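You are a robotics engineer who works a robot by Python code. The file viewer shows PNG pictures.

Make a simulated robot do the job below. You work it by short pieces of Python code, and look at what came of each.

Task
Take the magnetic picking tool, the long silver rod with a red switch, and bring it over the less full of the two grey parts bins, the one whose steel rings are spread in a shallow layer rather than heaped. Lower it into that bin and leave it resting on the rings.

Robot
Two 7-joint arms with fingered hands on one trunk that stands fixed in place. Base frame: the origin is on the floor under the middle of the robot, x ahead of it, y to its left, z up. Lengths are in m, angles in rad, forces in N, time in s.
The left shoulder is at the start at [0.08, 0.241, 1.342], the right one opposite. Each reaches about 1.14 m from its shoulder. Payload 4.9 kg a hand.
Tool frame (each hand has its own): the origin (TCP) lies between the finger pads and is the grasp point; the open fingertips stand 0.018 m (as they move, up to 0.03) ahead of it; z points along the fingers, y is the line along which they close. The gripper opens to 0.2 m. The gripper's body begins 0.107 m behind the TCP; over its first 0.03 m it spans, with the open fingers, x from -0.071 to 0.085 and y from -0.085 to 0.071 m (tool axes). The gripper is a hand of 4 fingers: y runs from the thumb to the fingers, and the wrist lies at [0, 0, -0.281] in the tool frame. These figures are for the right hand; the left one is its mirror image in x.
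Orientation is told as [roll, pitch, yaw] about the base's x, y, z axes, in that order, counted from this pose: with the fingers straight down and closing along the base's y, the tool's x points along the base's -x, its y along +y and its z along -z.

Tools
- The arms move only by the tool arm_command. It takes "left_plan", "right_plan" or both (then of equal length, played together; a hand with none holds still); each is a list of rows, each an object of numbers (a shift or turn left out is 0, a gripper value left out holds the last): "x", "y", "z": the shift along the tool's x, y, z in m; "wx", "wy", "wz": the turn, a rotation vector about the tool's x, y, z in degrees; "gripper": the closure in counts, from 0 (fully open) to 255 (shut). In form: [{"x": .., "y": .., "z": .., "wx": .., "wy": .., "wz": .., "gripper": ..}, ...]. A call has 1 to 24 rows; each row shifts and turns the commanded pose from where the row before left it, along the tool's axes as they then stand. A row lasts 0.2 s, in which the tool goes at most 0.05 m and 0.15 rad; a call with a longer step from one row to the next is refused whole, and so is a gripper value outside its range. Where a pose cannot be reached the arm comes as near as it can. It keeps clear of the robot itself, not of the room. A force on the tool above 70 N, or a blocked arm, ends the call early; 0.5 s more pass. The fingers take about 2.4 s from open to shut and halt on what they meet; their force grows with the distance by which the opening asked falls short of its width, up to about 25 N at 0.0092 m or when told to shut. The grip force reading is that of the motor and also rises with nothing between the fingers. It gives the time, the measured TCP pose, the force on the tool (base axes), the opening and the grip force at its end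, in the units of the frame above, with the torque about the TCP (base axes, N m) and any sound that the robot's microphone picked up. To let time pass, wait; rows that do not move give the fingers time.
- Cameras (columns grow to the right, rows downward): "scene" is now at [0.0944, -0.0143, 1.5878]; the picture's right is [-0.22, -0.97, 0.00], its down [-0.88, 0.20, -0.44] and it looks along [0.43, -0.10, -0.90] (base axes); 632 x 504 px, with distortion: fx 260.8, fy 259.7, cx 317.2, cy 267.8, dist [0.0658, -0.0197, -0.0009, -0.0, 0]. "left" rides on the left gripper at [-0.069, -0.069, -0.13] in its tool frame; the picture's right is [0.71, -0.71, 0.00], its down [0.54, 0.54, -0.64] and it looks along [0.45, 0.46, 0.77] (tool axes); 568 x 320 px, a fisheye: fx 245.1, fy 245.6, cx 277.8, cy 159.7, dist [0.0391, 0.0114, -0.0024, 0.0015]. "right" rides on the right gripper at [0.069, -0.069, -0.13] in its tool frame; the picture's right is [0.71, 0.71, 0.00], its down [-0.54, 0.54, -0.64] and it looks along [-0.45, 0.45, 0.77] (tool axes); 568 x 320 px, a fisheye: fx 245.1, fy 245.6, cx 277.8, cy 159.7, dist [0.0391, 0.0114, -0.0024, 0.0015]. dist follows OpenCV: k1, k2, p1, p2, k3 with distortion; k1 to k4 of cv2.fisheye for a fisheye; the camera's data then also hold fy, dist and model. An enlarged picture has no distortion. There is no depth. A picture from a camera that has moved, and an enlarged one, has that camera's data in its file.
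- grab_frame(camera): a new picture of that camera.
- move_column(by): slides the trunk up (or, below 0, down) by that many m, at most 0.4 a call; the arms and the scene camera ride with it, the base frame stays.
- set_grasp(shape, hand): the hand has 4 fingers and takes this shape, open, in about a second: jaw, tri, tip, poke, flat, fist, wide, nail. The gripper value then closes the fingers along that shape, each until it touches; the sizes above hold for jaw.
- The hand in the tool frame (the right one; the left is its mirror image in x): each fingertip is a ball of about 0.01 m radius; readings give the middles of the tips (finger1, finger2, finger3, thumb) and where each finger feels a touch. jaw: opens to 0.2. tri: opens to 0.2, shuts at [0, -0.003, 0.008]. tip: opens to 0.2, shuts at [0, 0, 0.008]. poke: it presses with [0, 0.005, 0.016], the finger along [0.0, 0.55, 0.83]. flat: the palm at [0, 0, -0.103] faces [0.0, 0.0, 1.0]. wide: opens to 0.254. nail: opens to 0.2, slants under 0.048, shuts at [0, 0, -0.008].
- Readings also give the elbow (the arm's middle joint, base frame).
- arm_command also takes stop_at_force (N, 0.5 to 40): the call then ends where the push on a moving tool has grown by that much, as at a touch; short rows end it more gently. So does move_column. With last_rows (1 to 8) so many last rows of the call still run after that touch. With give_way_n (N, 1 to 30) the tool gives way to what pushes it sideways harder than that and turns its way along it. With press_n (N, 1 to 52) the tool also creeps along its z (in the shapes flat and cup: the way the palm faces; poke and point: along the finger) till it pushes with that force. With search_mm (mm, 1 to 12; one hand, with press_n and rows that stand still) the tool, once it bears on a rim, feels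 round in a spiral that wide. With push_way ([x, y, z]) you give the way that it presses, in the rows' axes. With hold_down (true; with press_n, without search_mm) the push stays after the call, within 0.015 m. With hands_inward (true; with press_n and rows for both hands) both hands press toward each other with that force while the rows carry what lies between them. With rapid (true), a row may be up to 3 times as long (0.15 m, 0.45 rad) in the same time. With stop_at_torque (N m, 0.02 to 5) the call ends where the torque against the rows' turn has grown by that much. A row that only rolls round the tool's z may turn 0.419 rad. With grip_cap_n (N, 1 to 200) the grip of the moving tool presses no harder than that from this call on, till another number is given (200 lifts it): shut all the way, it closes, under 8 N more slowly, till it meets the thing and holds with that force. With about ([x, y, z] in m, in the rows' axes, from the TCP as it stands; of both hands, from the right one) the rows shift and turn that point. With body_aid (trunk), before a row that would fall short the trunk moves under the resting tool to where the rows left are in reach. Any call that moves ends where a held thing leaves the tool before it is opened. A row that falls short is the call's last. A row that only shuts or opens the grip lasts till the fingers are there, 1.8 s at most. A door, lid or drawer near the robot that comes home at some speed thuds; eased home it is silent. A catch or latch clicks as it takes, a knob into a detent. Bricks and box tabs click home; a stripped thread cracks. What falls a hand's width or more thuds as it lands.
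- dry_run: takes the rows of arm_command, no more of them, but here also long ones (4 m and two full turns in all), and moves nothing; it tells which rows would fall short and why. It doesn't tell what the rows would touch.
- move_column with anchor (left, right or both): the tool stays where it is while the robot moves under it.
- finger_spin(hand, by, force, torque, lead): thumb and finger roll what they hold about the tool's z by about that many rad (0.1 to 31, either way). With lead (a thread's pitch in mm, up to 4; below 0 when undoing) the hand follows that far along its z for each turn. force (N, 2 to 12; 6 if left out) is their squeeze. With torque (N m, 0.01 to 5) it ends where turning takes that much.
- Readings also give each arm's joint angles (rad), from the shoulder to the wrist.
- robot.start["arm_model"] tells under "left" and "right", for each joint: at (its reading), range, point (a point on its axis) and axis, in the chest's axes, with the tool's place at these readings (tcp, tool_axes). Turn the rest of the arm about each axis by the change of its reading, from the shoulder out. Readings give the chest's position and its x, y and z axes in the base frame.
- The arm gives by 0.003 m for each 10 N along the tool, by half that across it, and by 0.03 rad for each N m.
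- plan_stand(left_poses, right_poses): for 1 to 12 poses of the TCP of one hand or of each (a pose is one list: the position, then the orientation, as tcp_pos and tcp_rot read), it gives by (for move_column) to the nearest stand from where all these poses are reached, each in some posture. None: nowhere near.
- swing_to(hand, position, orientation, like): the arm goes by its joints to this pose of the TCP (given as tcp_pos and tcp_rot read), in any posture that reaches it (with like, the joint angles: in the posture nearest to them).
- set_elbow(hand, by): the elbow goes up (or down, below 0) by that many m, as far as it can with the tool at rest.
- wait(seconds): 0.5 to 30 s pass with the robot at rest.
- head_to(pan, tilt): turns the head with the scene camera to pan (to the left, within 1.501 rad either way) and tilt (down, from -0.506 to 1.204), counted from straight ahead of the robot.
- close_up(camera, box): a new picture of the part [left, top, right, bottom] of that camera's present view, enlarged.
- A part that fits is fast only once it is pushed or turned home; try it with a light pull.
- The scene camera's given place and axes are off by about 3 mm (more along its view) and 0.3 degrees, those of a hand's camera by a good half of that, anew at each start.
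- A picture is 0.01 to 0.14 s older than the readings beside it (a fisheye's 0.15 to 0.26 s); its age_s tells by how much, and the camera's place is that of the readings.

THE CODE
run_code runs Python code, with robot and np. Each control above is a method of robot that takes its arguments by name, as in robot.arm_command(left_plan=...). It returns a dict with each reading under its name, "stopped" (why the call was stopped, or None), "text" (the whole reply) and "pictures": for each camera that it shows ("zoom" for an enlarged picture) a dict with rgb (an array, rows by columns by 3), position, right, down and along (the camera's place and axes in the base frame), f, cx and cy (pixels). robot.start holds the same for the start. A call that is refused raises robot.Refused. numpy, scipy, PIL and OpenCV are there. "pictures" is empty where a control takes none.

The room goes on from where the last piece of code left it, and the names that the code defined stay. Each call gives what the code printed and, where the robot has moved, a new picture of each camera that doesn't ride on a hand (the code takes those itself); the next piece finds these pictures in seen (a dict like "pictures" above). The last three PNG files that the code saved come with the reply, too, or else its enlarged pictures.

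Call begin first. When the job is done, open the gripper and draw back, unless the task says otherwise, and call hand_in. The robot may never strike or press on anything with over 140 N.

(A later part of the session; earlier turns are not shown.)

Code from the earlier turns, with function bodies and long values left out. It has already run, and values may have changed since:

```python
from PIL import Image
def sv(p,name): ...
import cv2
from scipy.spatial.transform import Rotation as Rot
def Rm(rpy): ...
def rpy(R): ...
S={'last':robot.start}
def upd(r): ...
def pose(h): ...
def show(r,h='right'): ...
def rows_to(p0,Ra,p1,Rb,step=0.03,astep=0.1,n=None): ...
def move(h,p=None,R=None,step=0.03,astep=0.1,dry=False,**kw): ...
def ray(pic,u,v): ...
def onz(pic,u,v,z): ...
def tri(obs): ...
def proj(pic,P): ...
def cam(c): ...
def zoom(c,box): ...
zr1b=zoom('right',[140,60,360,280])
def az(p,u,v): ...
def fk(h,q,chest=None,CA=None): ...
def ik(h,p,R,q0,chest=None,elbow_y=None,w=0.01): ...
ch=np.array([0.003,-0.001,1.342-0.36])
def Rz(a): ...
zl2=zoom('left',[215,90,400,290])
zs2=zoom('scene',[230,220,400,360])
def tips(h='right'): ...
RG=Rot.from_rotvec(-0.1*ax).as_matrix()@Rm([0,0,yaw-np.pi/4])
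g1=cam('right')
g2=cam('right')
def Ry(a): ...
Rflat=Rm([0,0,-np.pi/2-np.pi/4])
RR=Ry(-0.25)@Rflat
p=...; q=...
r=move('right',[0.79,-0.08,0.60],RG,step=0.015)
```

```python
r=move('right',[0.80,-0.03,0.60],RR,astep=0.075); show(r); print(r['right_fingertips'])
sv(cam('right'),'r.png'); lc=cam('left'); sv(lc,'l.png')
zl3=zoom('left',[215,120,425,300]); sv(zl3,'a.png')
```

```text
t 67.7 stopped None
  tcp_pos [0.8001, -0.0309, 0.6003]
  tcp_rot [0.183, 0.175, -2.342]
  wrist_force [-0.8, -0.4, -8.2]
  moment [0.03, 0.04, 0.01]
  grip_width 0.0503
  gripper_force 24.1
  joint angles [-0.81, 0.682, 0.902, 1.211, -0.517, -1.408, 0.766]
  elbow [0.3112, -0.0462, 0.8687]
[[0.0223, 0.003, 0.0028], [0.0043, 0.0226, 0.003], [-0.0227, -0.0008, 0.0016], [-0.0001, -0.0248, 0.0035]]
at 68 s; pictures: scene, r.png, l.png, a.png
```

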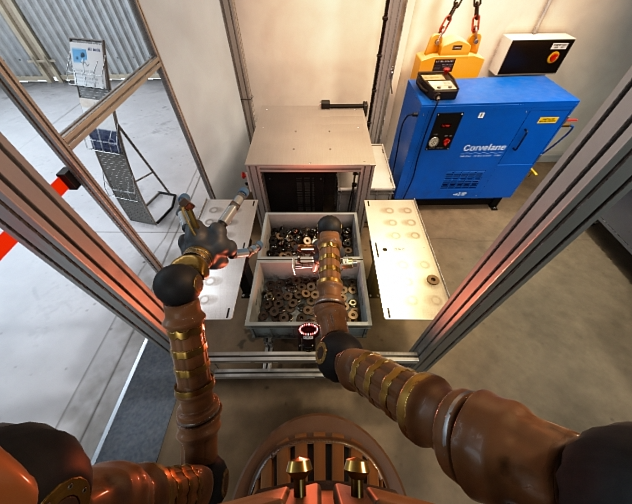

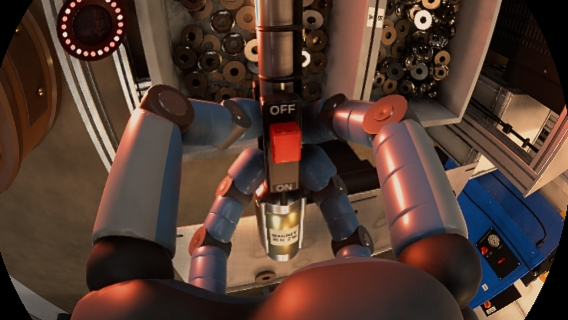

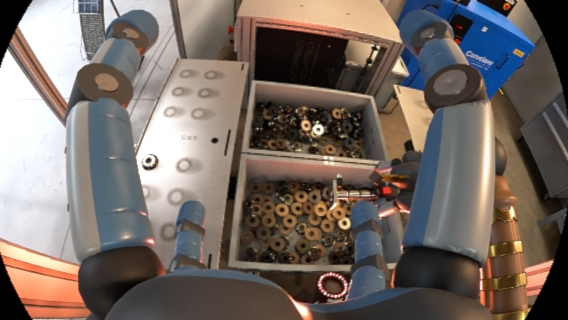

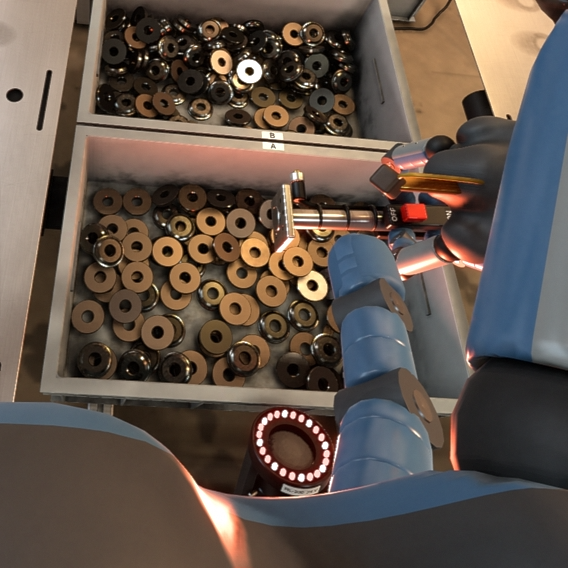

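```python
def ortho(pic,z,x0=0.62,x1=1.08,y0=-0.28,y1=0.38,s=1400):
    H=int((x1-x0)*s);W=int((y1-y0)*s)
    X,Y=np.meshgrid(x1-np.arange(H)/s,y1-np.arange(W)/s,indexing='ij')
    uv=proj(pic,np.stack([X.ravel(),Y.ravel(),np.full(X.size,z)],1)).reshape(H,W,2).astype(np.float32)
    im=cv2.remap(pic['rgb'],uv[...,0],uv[...,1],cv2.INTER_CUBIC)
    im=(255*(im/255.)**0.7).astype(np.uint8)
    for x in np.arange(0.65,1.06,0.05):
        v=int((x1-x)*s);cv2.line(im,(0,v),(W,v),(0,255,0),1);cv2.putText(im,'%.2f'%x,(2,v-2),0,0.45,(255,255,0),1)
    for y in np.arange(-0.25,0.36,0.05):
        u=int((y1-y)*s);cv2.line(im,(u,0),(u,H),(0,255,0),1);cv2.putText(im,'%.2f'%y,(u+2,12),0,0.45,(255,255,0),1)
    return im
Image.fromarray(ortho(zs2,0.19)).save('a.png'); Image.fromarray(ortho(zl2,0.19)).save('b.png')
rc2=cam('right')
print('ringlight',tri([(rc2,91,26),(zl2,304,531),(zr1b,431,219)]))
print('label',tri([(rc2,370,18),(zl2,296,238),(zr1b,233,331)]))
for v in (5,50,90): print('near rim',onz(rc2,*{5:(137,5),50:(140,50),90:(147,85)}[v],0.335))
```

```text
ringlight (array([0.6027, 0.0473, 0.3808]), [0.0022, 0.0016, 0.0037])
label (array([1.0391, 0.0173, 0.331 ]), [0.0018, 0.0014, 0.0006])
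near rim [0.6605 0.0566 0.335 ]
near rim [ 0.6511 -0.0113  0.335 ]
near rim [ 0.6483 -0.0703  0.335 ]
at 68 s; pictures: a.png, b.png
```

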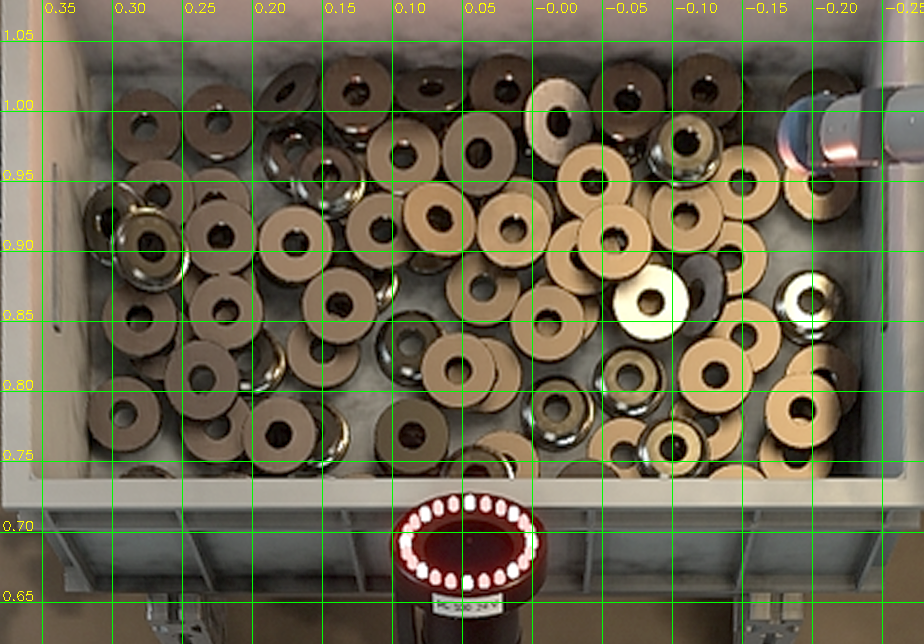

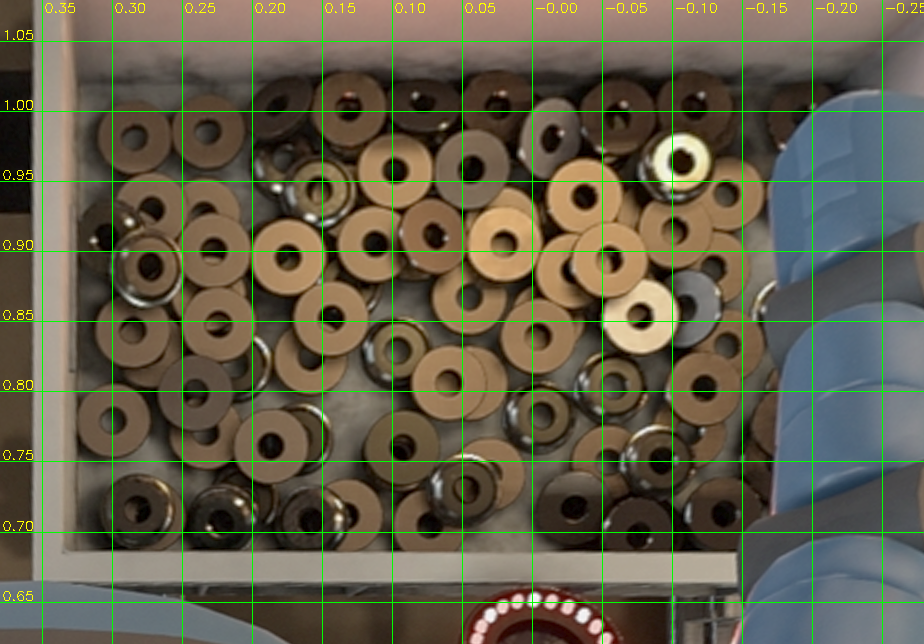

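```python
r=move('right',[0.802,-0.045,0.60],RR,step=0.01); show(r)
r=upd(robot.move_column(by=-0.11)); show(r)
r=upd(robot.move_column(by=-0.105,stop_at_force=8)); show(r); print(r['trunk travel left (down, up)'],r['right_fingertips'])
sv(cam('right'),'r.png'); lc=cam('left'); sv(lc,'l.png')
sv(zoom('scene',[220,210,410,370]),'a.png')
```

```text
t 68.6 stopped None
  tcp_pos [0.8012, -0.0477, 0.5996]
  tcp_rot [0.175, 0.177, -2.337]
  wrist_force [0.1, -0.7, -9.3]
  moment [0.04, 0.03, -0.01]
  grip_width 0.0503
  gripper_force 25.3
  joint angles [-0.792, 0.677, 0.904, 1.22, -0.503, -1.415, 0.738]
  elbow [0.3126, -0.0488, 0.8704]
t 70.5 stopped None
  tcp_pos [0.8015, -0.0462, 0.4891]
  tcp_rot [0.177, 0.177, -2.337]
  wrist_force [-0.6, -0.5, -8.9]
  moment [0.02, 0.0, -0.02]
  grip_width 0.0503
  gripper_force 24.6
  joint angles [-0.796, 0.682, 0.915, 1.22, -0.51, -1.412, 0.733]
  elbow [0.3161, -0.046, 0.7596]
t 77.8 stopped None
  tcp_pos [0.8015, -0.0458, 0.3828]
  tcp_rot [0.177, 0.177, -2.337]
  wrist_force [0.2, -0.2, -8.8]
  moment [0.03, 0.02, 0.02]
  grip_width 0.05
  gripper_force 24.9
  joint angles [-0.796, 0.684, 0.918, 1.216, -0.511, -1.41, 0.733]
  elbow [0.3155, -0.0483, 0.656]
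[-0.004, 0.836] [[0.0223, 0.003, 0.0028], [0.0043, 0.0226, 0.003], [-0.0227, -0.0008, 0.0016], [-0.0001, -0.0248, 0.0035]]
at 78 s; pictures: scene, r.png, l.png, a.png
```

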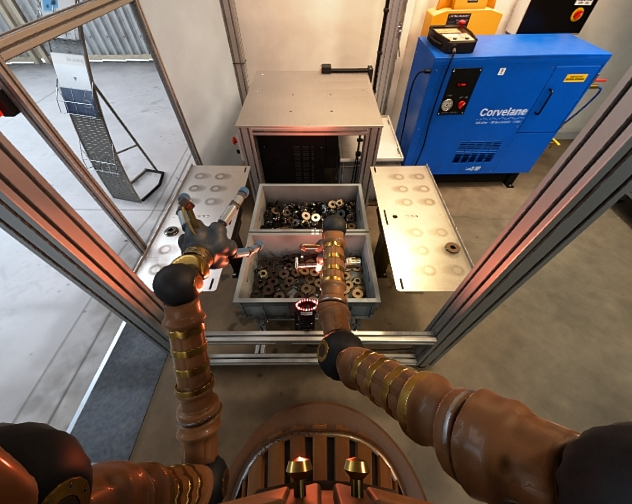

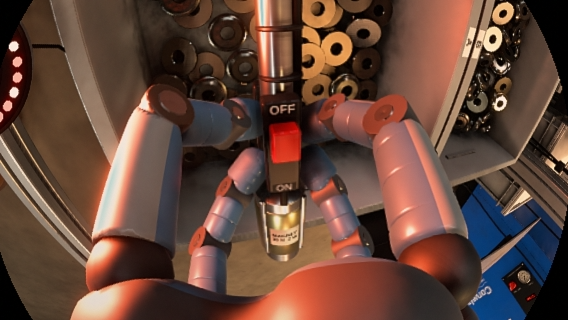

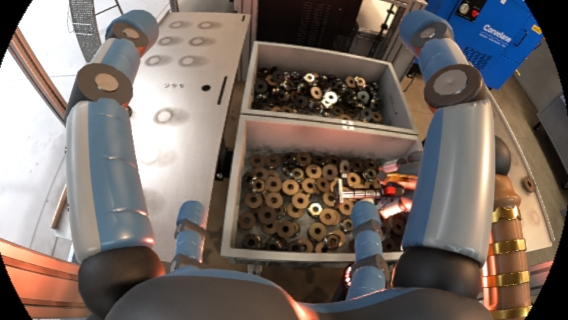

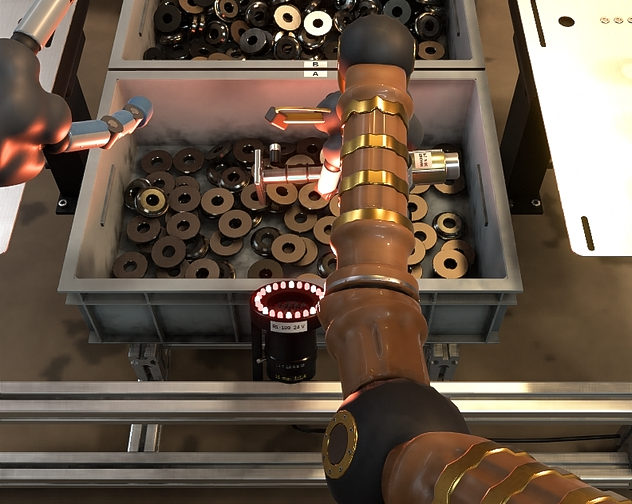

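```python
pl,Rl=pose('left')
r=move('left',pl+[0,-0.02,0],Rz(-0.35)@Rl); show(r,'left')
lc=cam('left'); sv(lc,'l.png')
zq=zoom('right',[30,0,210,180]); sv(zq,'a.png')
zs5=zoom('scene',[220,210,410,370])
print(onz(zs5,504,279,0.333),onz(zs5,475,80,0.333),onz(zs5,76,277,0.333))
sv(zoom('left',[200,110,380,290]),'b.png')
```

```text
t 79.9 stopped None
  tcp_pos [0.6604, 0.2478, 0.7372]
  tcp_rot [-1.163, -0.626, 0.971]
  wrist_force [0.4, 0.0, 0.1]
  moment [0.02, 0.0, 0.02]
  grip_width 0.1997
  gripper_force 0.0
  joint angles [0.113, 0.003, 0.176, 2.435, 0.625, -1.321, 2.059]
  elbow [0.1238, 0.2527, 0.5424]
[ 0.6703 -0.2335  0.333 ] [ 1.0325 -0.2371  0.333 ] [0.6727 0.3201 0.333 ]
at 80 s; pictures: scene, l.png, a.png, b.png
```

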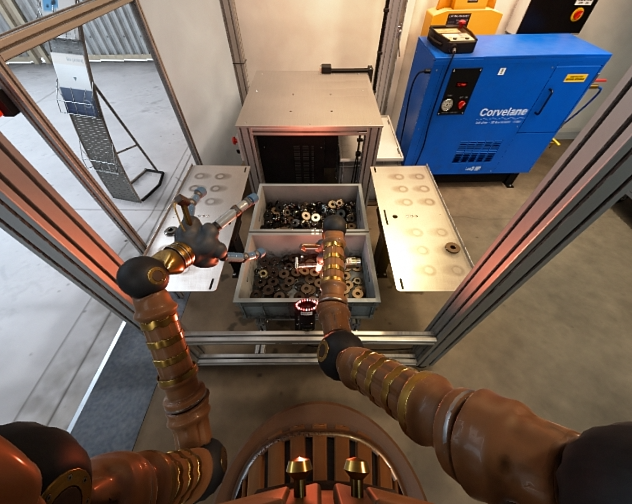

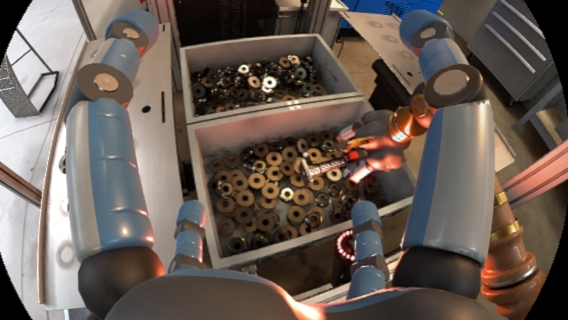

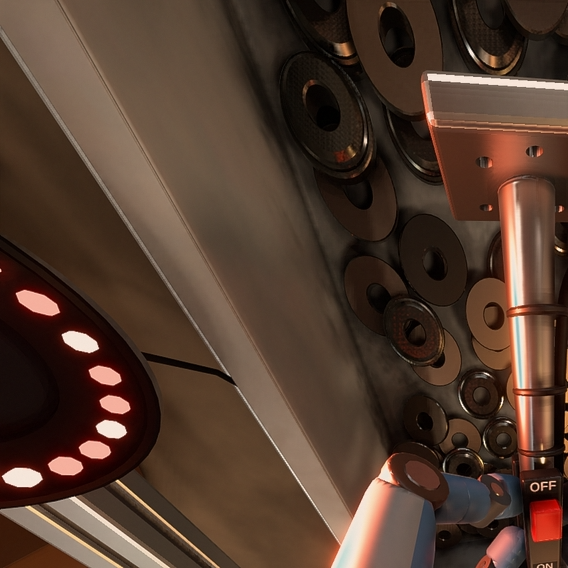

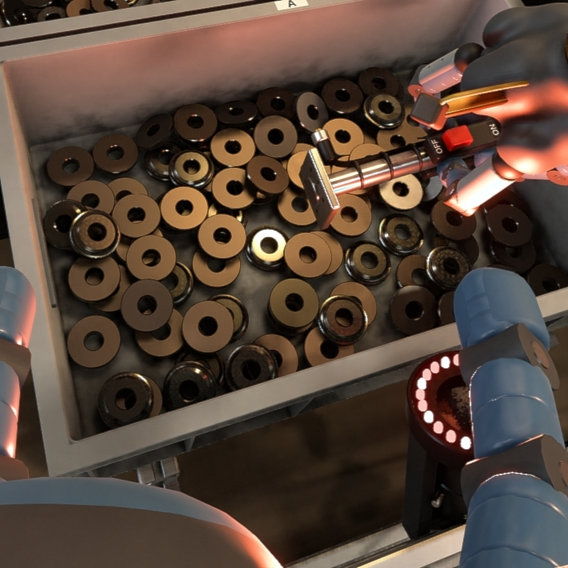

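```python
print(onz(zq,50,0,0.333),onz(zq,320,465,0.333))
move('right',[0.802,-0.042,0.195],RR,dry=True)
r=move('right',[0.802,-0.042,0.26],RR,step=0.01,stop_at_force=4); show(r); print(r['right_fingertips'])
sv(cam('right'),'r.png')
zl5=zoom('left',[250,120,400,270]); sv(zl5,'a.png')
zs6=zoom('scene',[270,230,390,330]); sv(zs6,'b.png')
```

```text
[0.676  0.1201 0.333 ] [ 0.676  -0.0139  0.333 ]
every row is in reach
right fingertips at the last pose, as now bent (base frame): [[0.82, -0.029, 0.197], [0.821, -0.055, 0.197], [0.786, -0.058, 0.189], [0.786, -0.024, 0.188]]
t 85.5 stopped None
  tcp_pos [0.8017, -0.0426, 0.2604]
  tcp_rot [0.177, 0.177, -2.337]
  wrist_force [0.3, -0.1, -8.2]
  moment [0.1, 0.01, 0.02]
  grip_width 0.0491
  gripper_force 25.0
  joint angles [-0.672, 0.681, 0.885, 0.853, -0.527, -1.107, 0.819]
  elbow [0.3367, -0.0767, 0.6559]
[[0.0222, 0.0021, 0.0024], [0.0043, 0.0226, 0.003], [-0.0227, -0.0008, 0.0016], [-0.0001, -0.0248, 0.0035]]
at 85 s; pictures: scene, r.png, a.png, b.png
```

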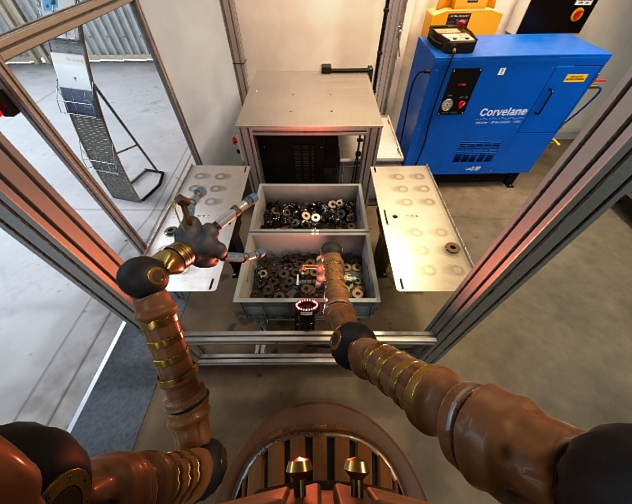

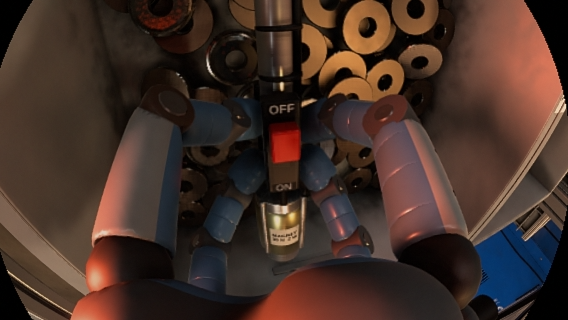

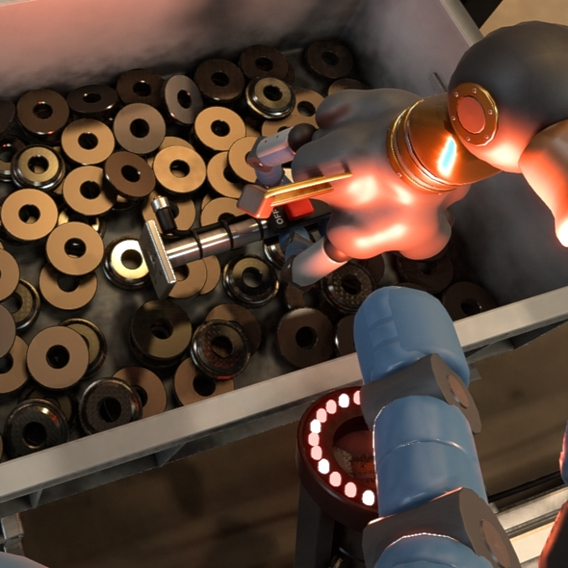

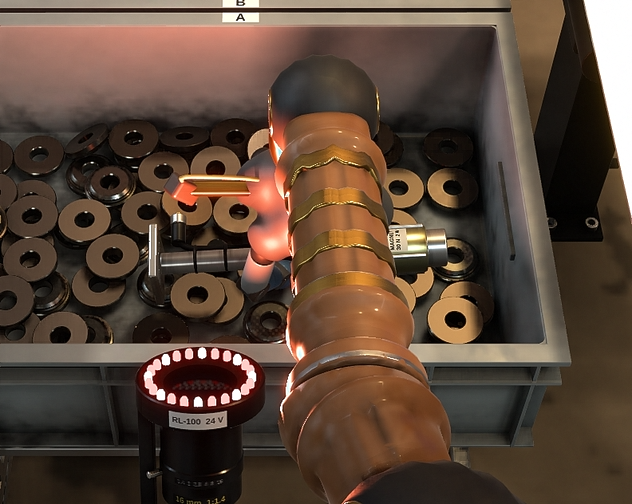

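```python
r=move('right',[0.803,-0.042,0.195],RR,step=0.003,stop_at_force=3); show(r); print(r['right_fingertips'],r.get('right_touch'))
r=upd(robot.wait(seconds=0.6)); show(r)
sv(cam('right'),'r.png')
sv(zoom('left',[250,130,380,260]),'a.png')
sv(zoom('scene',[275,235,375,315]),'b.png')
```

```text
t 88.7 stopped stopped in row 14 (right hand): the force on the tool changed by as much as was asked; the commanded pose now lies on the row's line, as far along as the tool got
  tcp_pos [0.8022, -0.0416, 0.225]
  tcp_rot [0.173, 0.177, -2.336]
  wrist_force [0.5, 1.5, -7.5]
  moment [0.02, -0.02, 0.01]
  grip_width 0.0505
  gripper_force 11.5
  joint angles [-0.604, 0.703, 0.862, 0.695, -0.557, -0.998, 0.853]
  elbow [0.3507, -0.0894, 0.6654]
[[0.0278, -0.0032, 0.0054], [-0.0021, 0.0263, 0.0041], [-0.0296, -0.0004, 0.0069], [0.0005, -0.0309, 0.0056]] [[0.0236, -0.01, 0.0134], [-0.0068, 0.0204, 0.0017], [-0.0234, 0.0051, 0.0055], [0.0053, -0.0258, 0.0047]]
t 89.3 stopped None
  tcp_pos [0.8033, -0.042, 0.2257]
  tcp_rot [0.177, 0.177, -2.336]
  wrist_force [0.0, 0.6, -7.8]
  moment [0.07, 0.07, 0.02]
  grip_width 0.0466
  gripper_force 16.3
  joint angles [-0.606, 0.703, 0.86, 0.696, -0.559, -0.998, 0.857]
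  elbow [0.3534, -0.092, 0.6659]
at 89 s; pictures: scene, r.png, a.png, b.png
```

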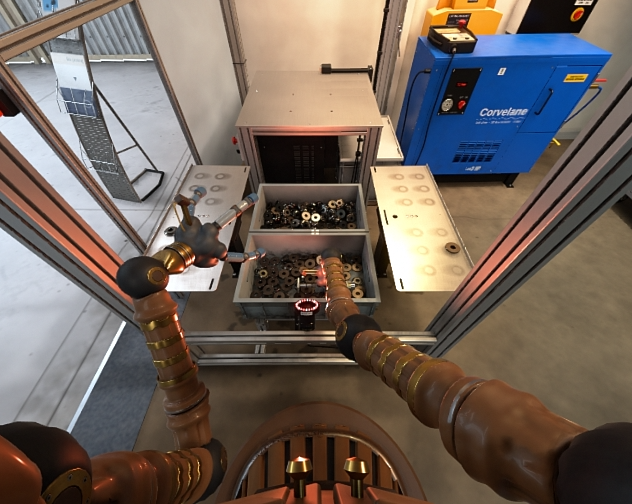

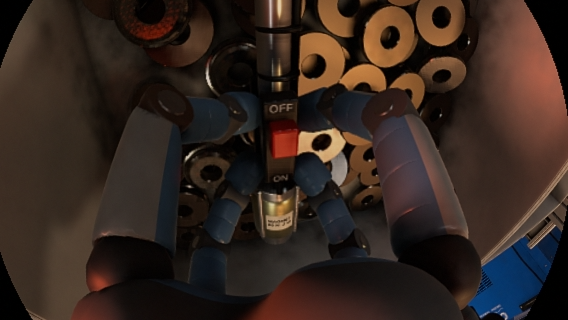

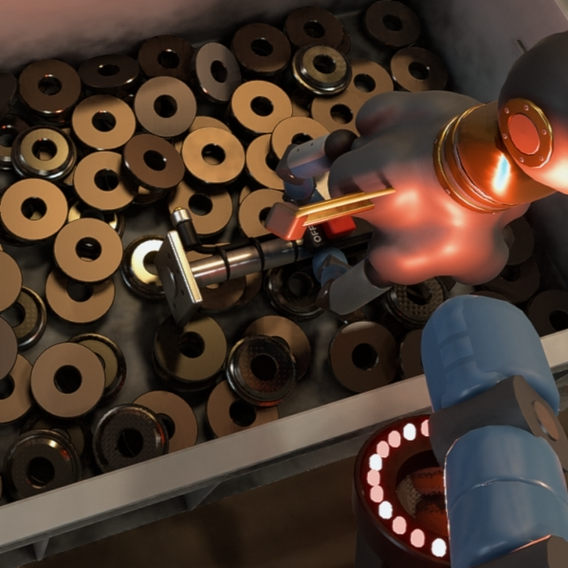

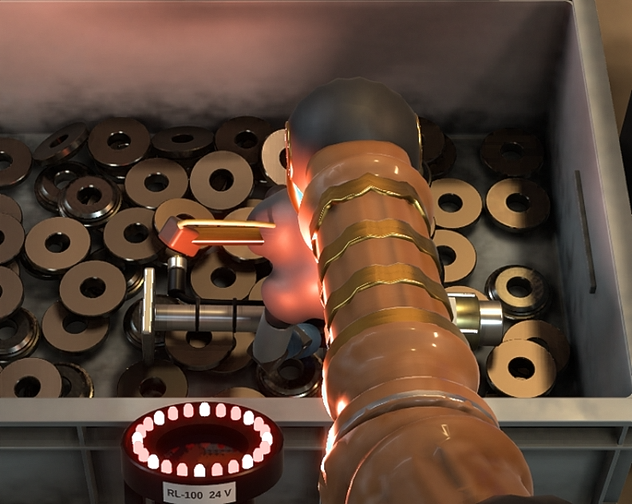

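```python
dn=RR.T@np.array([0,0,-0.002])
for i in range(10):
    r=upd(robot.arm_command(right_plan=[dict(x=float(dn[0]),y=float(dn[1]),z=float(dn[2])),{},{},{}]))
    print(r['right_tcp_pos'],r['right_wrist_force'],r['right_moment'],r['right_gripper_force'],r['right_grip_width'],r['stopped'])
    if r['right_wrist_force'][2]>-1.0 or r['stopped']: break
print(r['right_fingertips'],r.get('right_touch'))
sv(cam('right'),'r.png')
sv(zoom('left',[250,130,380,260]),'a.png')
sv(zoom('scene',[275,235,375,315]),'b.png')
```

```text
[0.8028, -0.0416, 0.2239] [-1.0, -1.3, -3.7] [0.05, 0.1, 0.05] 25.2 0.0456 None
[0.8027, -0.0413, 0.2234] [0.9, -0.7, -0.4] [0.1, 0.03, 0.03] 24.7 0.0456 None
[[0.0236, 0.0012, 0.0042], [0.002, 0.0241, 0.0038], [-0.0249, -0.0021, 0.0044], [0.0008, -0.0268, 0.005]] [[0.0192, -0.0031, 0.0052], [-0.0039, 0.0194, 0.0031], [-0.0203, 0.0027, 0.0058], [0.0054, -0.0207, 0.0056]]
at 92 s; pictures: scene, r.png, a.png, b.png
```

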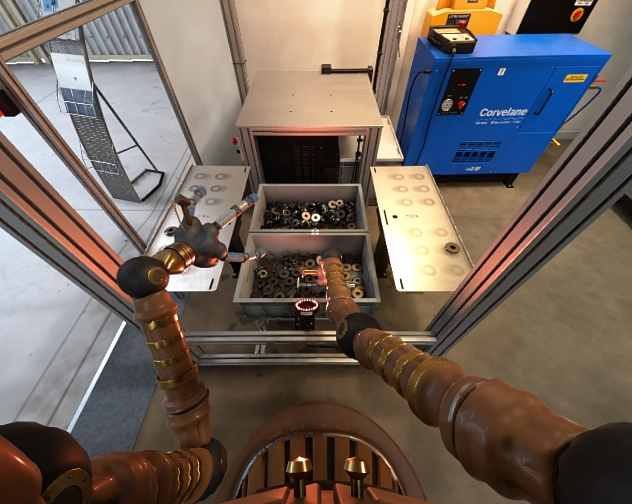

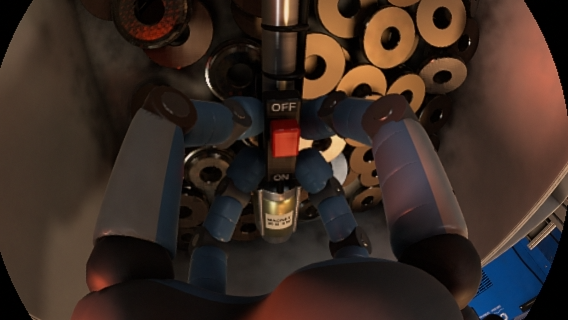

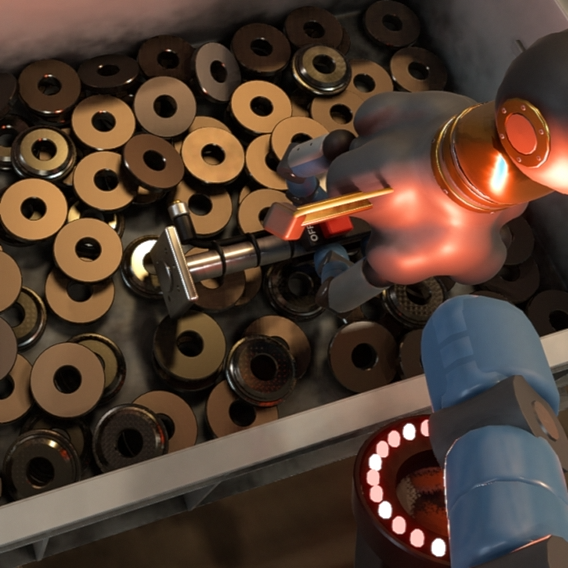

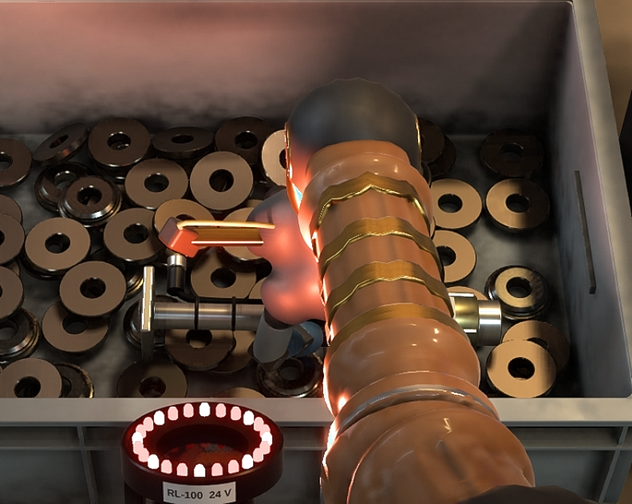

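```python
r=upd(robot.arm_command(right_plan=[{'gripper':g} for g in (205,195,188,180,172,165,155)]+[{},{}])); show(r); print(r['right_fingertips'],r.get('right_touch')); print([l for l in r['text'].split('\n') if 'sound' in l or 'heard' in l])
sv(cam('right'),'r.png')
sv(zoom('left',[250,130,380,260]),'a.png')
```

```text
t 95.5 stopped None
  tcp_pos [0.802, -0.041, 0.2236]
  tcp_rot [0.173, 0.175, -2.337]
  wrist_force [0.9, -0.8, -0.4]
  moment [0.05, -0.04, 0.02]
  grip_width 0.0797
  gripper_force 0.0
  joint angles [-0.599, 0.707, 0.857, 0.684, -0.56, -0.995, 0.86]
  elbow [0.3585, -0.0923, 0.6655]
[[0.0487, -0.0004, 0.008], [0.0008, 0.0483, 0.0073], [-0.049, -0.0001, 0.009], [-0.0006, -0.0481, 0.0079]] None
[]
at 96 s; pictures: scene, r.png, a.png
```

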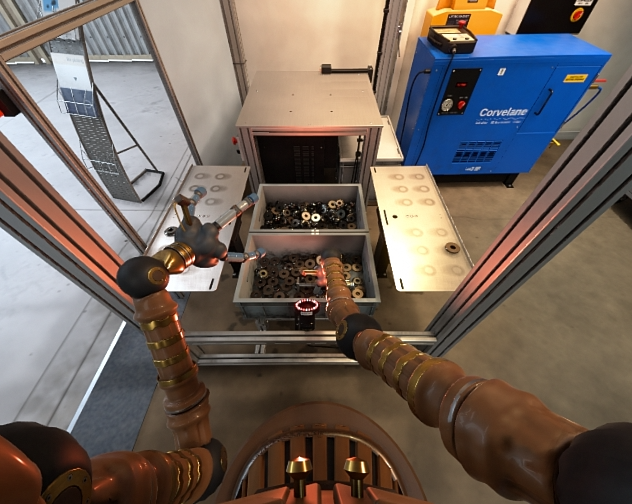

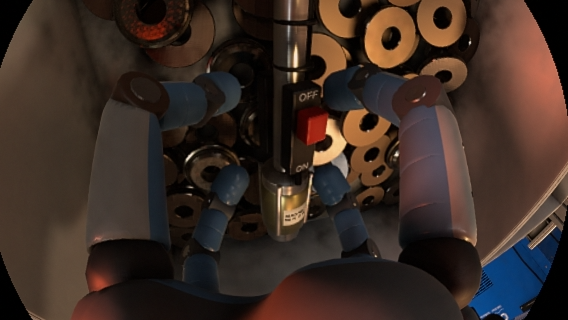

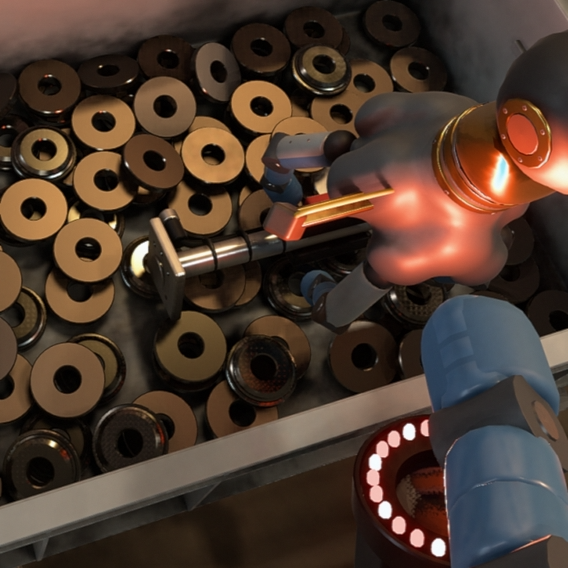

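```python
d=RR.T@np.array([0.003,0,0.0015])
row=lambda g:dict(x=float(d[0]),y=float(d[1]),z=float(d[2]),gripper=g)
r=upd(robot.arm_command(right_plan=[row(145),row(135),row(125),{},{}])); show(r); print(r.get('right_touch'))
sv(cam('right'),'a.png')
p,R=pose('right')
r=move('right',p+[0.002,0,0.06],RR,step=0.008,stop_at_force=4); show(r); print(r.get('right_touch'))
sv(cam('right'),'r.png')
sv(zoom('left',[250,130,380,260]),'b.png')
```

```text
t 97.6 stopped None
  tcp_pos [0.8121, -0.0428, 0.2274]
  tcp_rot [0.173, 0.175, -2.337]
  wrist_force [0.5, -0.5, -0.3]
  moment [0.01, 0.0, 0.04]
  grip_width 0.1016
  gripper_force 0.2
  joint angles [-0.559, 0.74, 0.843, 0.616, -0.585, -0.972, 0.874]
  elbow [0.3711, -0.0943, 0.6797]
None
t 100.4 stopped None
  tcp_pos [0.8148, -0.0425, 0.2857]
  tcp_rot [0.182, 0.175, -2.343]
  wrist_force [0.3, 0.0, -0.1]
  moment [0.0, 0.0, 0.02]
  grip_width 0.1017
  gripper_force 0.0
  joint angles [-0.663, 0.7, 0.855, 0.883, -0.525, -1.157, 0.824]
  elbow [0.3454, -0.0765, 0.6632]
None
at 100 s; pictures: scene, a.png, r.png, b.png
```

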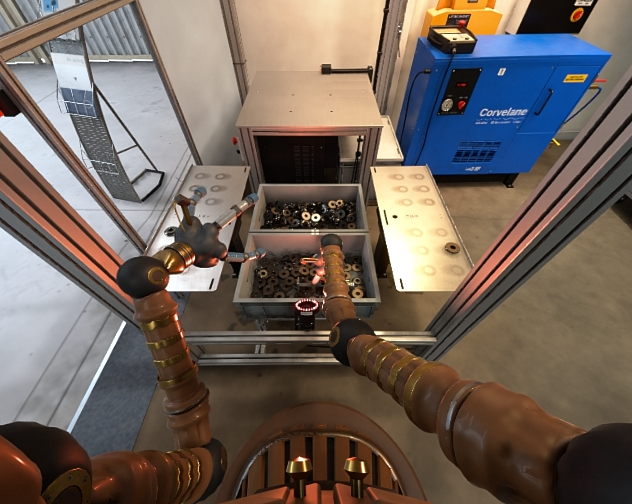

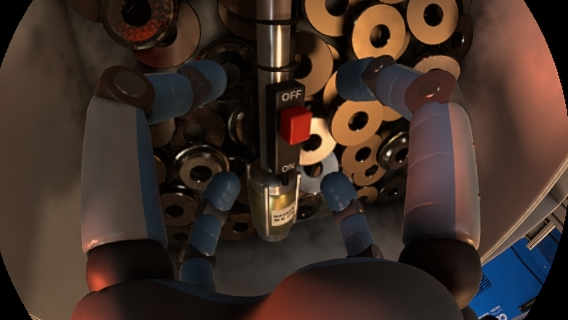

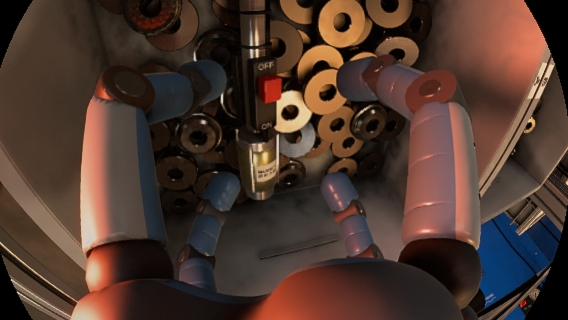

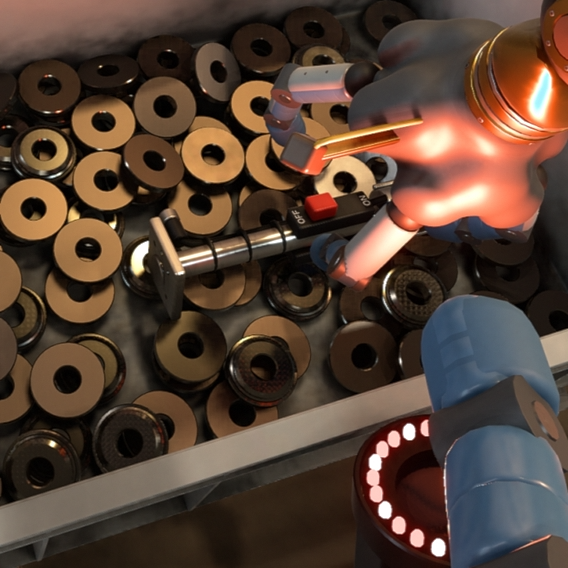

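```python
r=move('right',[0.81,-0.045,0.42],RR,step=0.02); show(r)
r=upd(robot.move_column(by=0.2)); show(r)
r=move('right',[0.68,-0.17,0.72],Ry(-0.3)@RR,step=0.02); show(r)
r=upd(robot.arm_command(right_plan=[{'gripper':0},{},{}]))
r=upd(robot.wait(seconds=3)); show(r)
lc=cam('left'); uv=proj(lc,[0.81,-0.045,0.21])[0]
sv(zoom('left',[int(uv[0]-55),int(uv[1]-55),int(uv[0]+55),int(uv[1]+55)]),'a.png')
sv(zoom('scene',[220,190,460,350]),'b.png')
sv(cam('right'),'r.png')
```

```text
t 102.4 stopped None
  tcp_pos [0.809, -0.0431, 0.42]
  tcp_rot [0.182, 0.175, -2.343]
  wrist_force [0.2, 0.0, 0.3]
  moment [0.01, -0.01, 0.0]
  grip_width 0.1017
  gripper_force 0.0
  joint angles [-0.778, 0.702, 0.862, 1.255, -0.511, -1.48, 0.745]
  elbow [0.3247, -0.0474, 0.6614]
t 105.4 stopped None
  tcp_pos [0.809, -0.0433, 0.6211]
  tcp_rot [0.182, 0.175, -2.343]
  wrist_force [-0.3, 0.1, -0.4]
  moment [0.04, 0.02, 0.01]
  grip_width 0.1017
  gripper_force 0.0
  joint angles [-0.782, 0.705, 0.867, 1.257, -0.515, -1.482, 0.744]
  elbow [0.3216, -0.0453, 0.8651]
t 108.7 stopped None
  tcp_pos [0.6797, -0.1718, 0.7169]
  tcp_rot [0.4, 0.382, -2.28]
  wrist_force [-0.7, 0.9, 0.0]
  moment [0.02, 0.0, 0.01]
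  grip_width 0.1017
  gripper_force 0.0
  joint angles [-1.056, 0.218, 1.014, 2.072, -0.178, -1.63, 0.726]
  elbow [0.166, -0.1539, 0.7563]
t 113.7 stopped None
  tcp_pos [0.6797, -0.1718, 0.7169]
  tcp_rot [0.401, 0.381, -2.278]
  wrist_force [0.4, 0.6, 0.9]
  moment [-0.06, -0.02, 0.01]
  grip_width 0.1996
  gripper_force 0.0
  joint angles [-1.056, 0.218, 1.014, 2.072, -0.178, -1.63, 0.726]
  elbow [0.166, -0.1539, 0.7563]
at 114 s; pictures: scene, a.png, b.png, r.png
```

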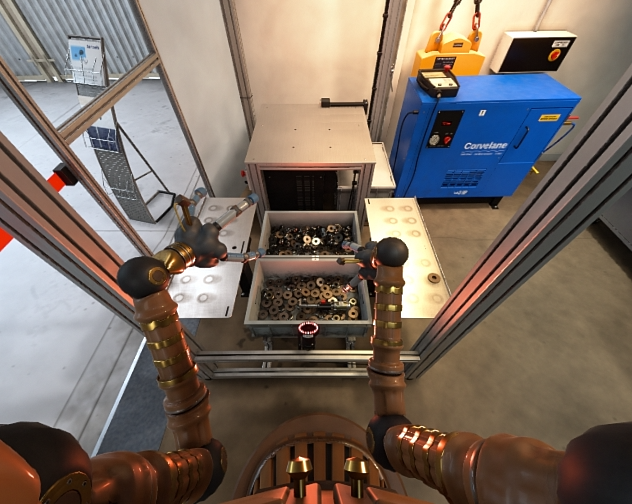

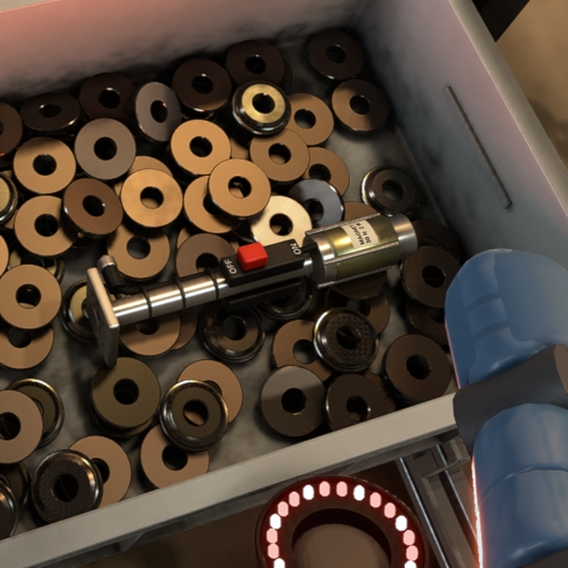

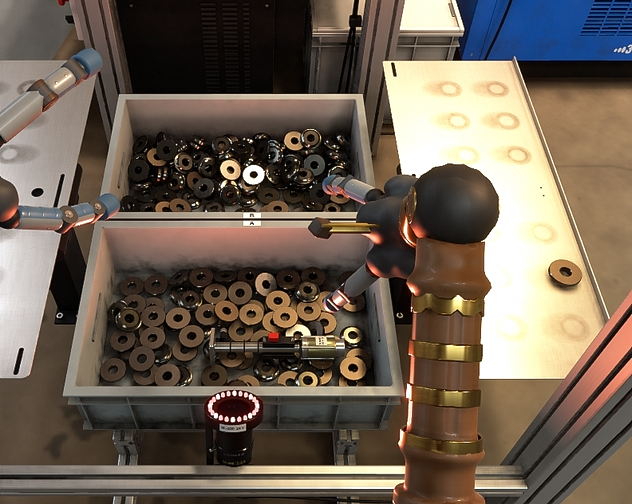

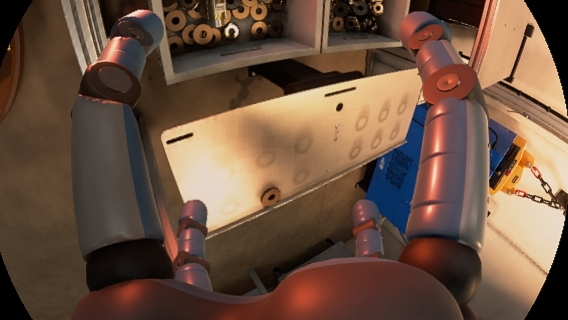

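Request:
hand_in()

```text
Handed in.
```

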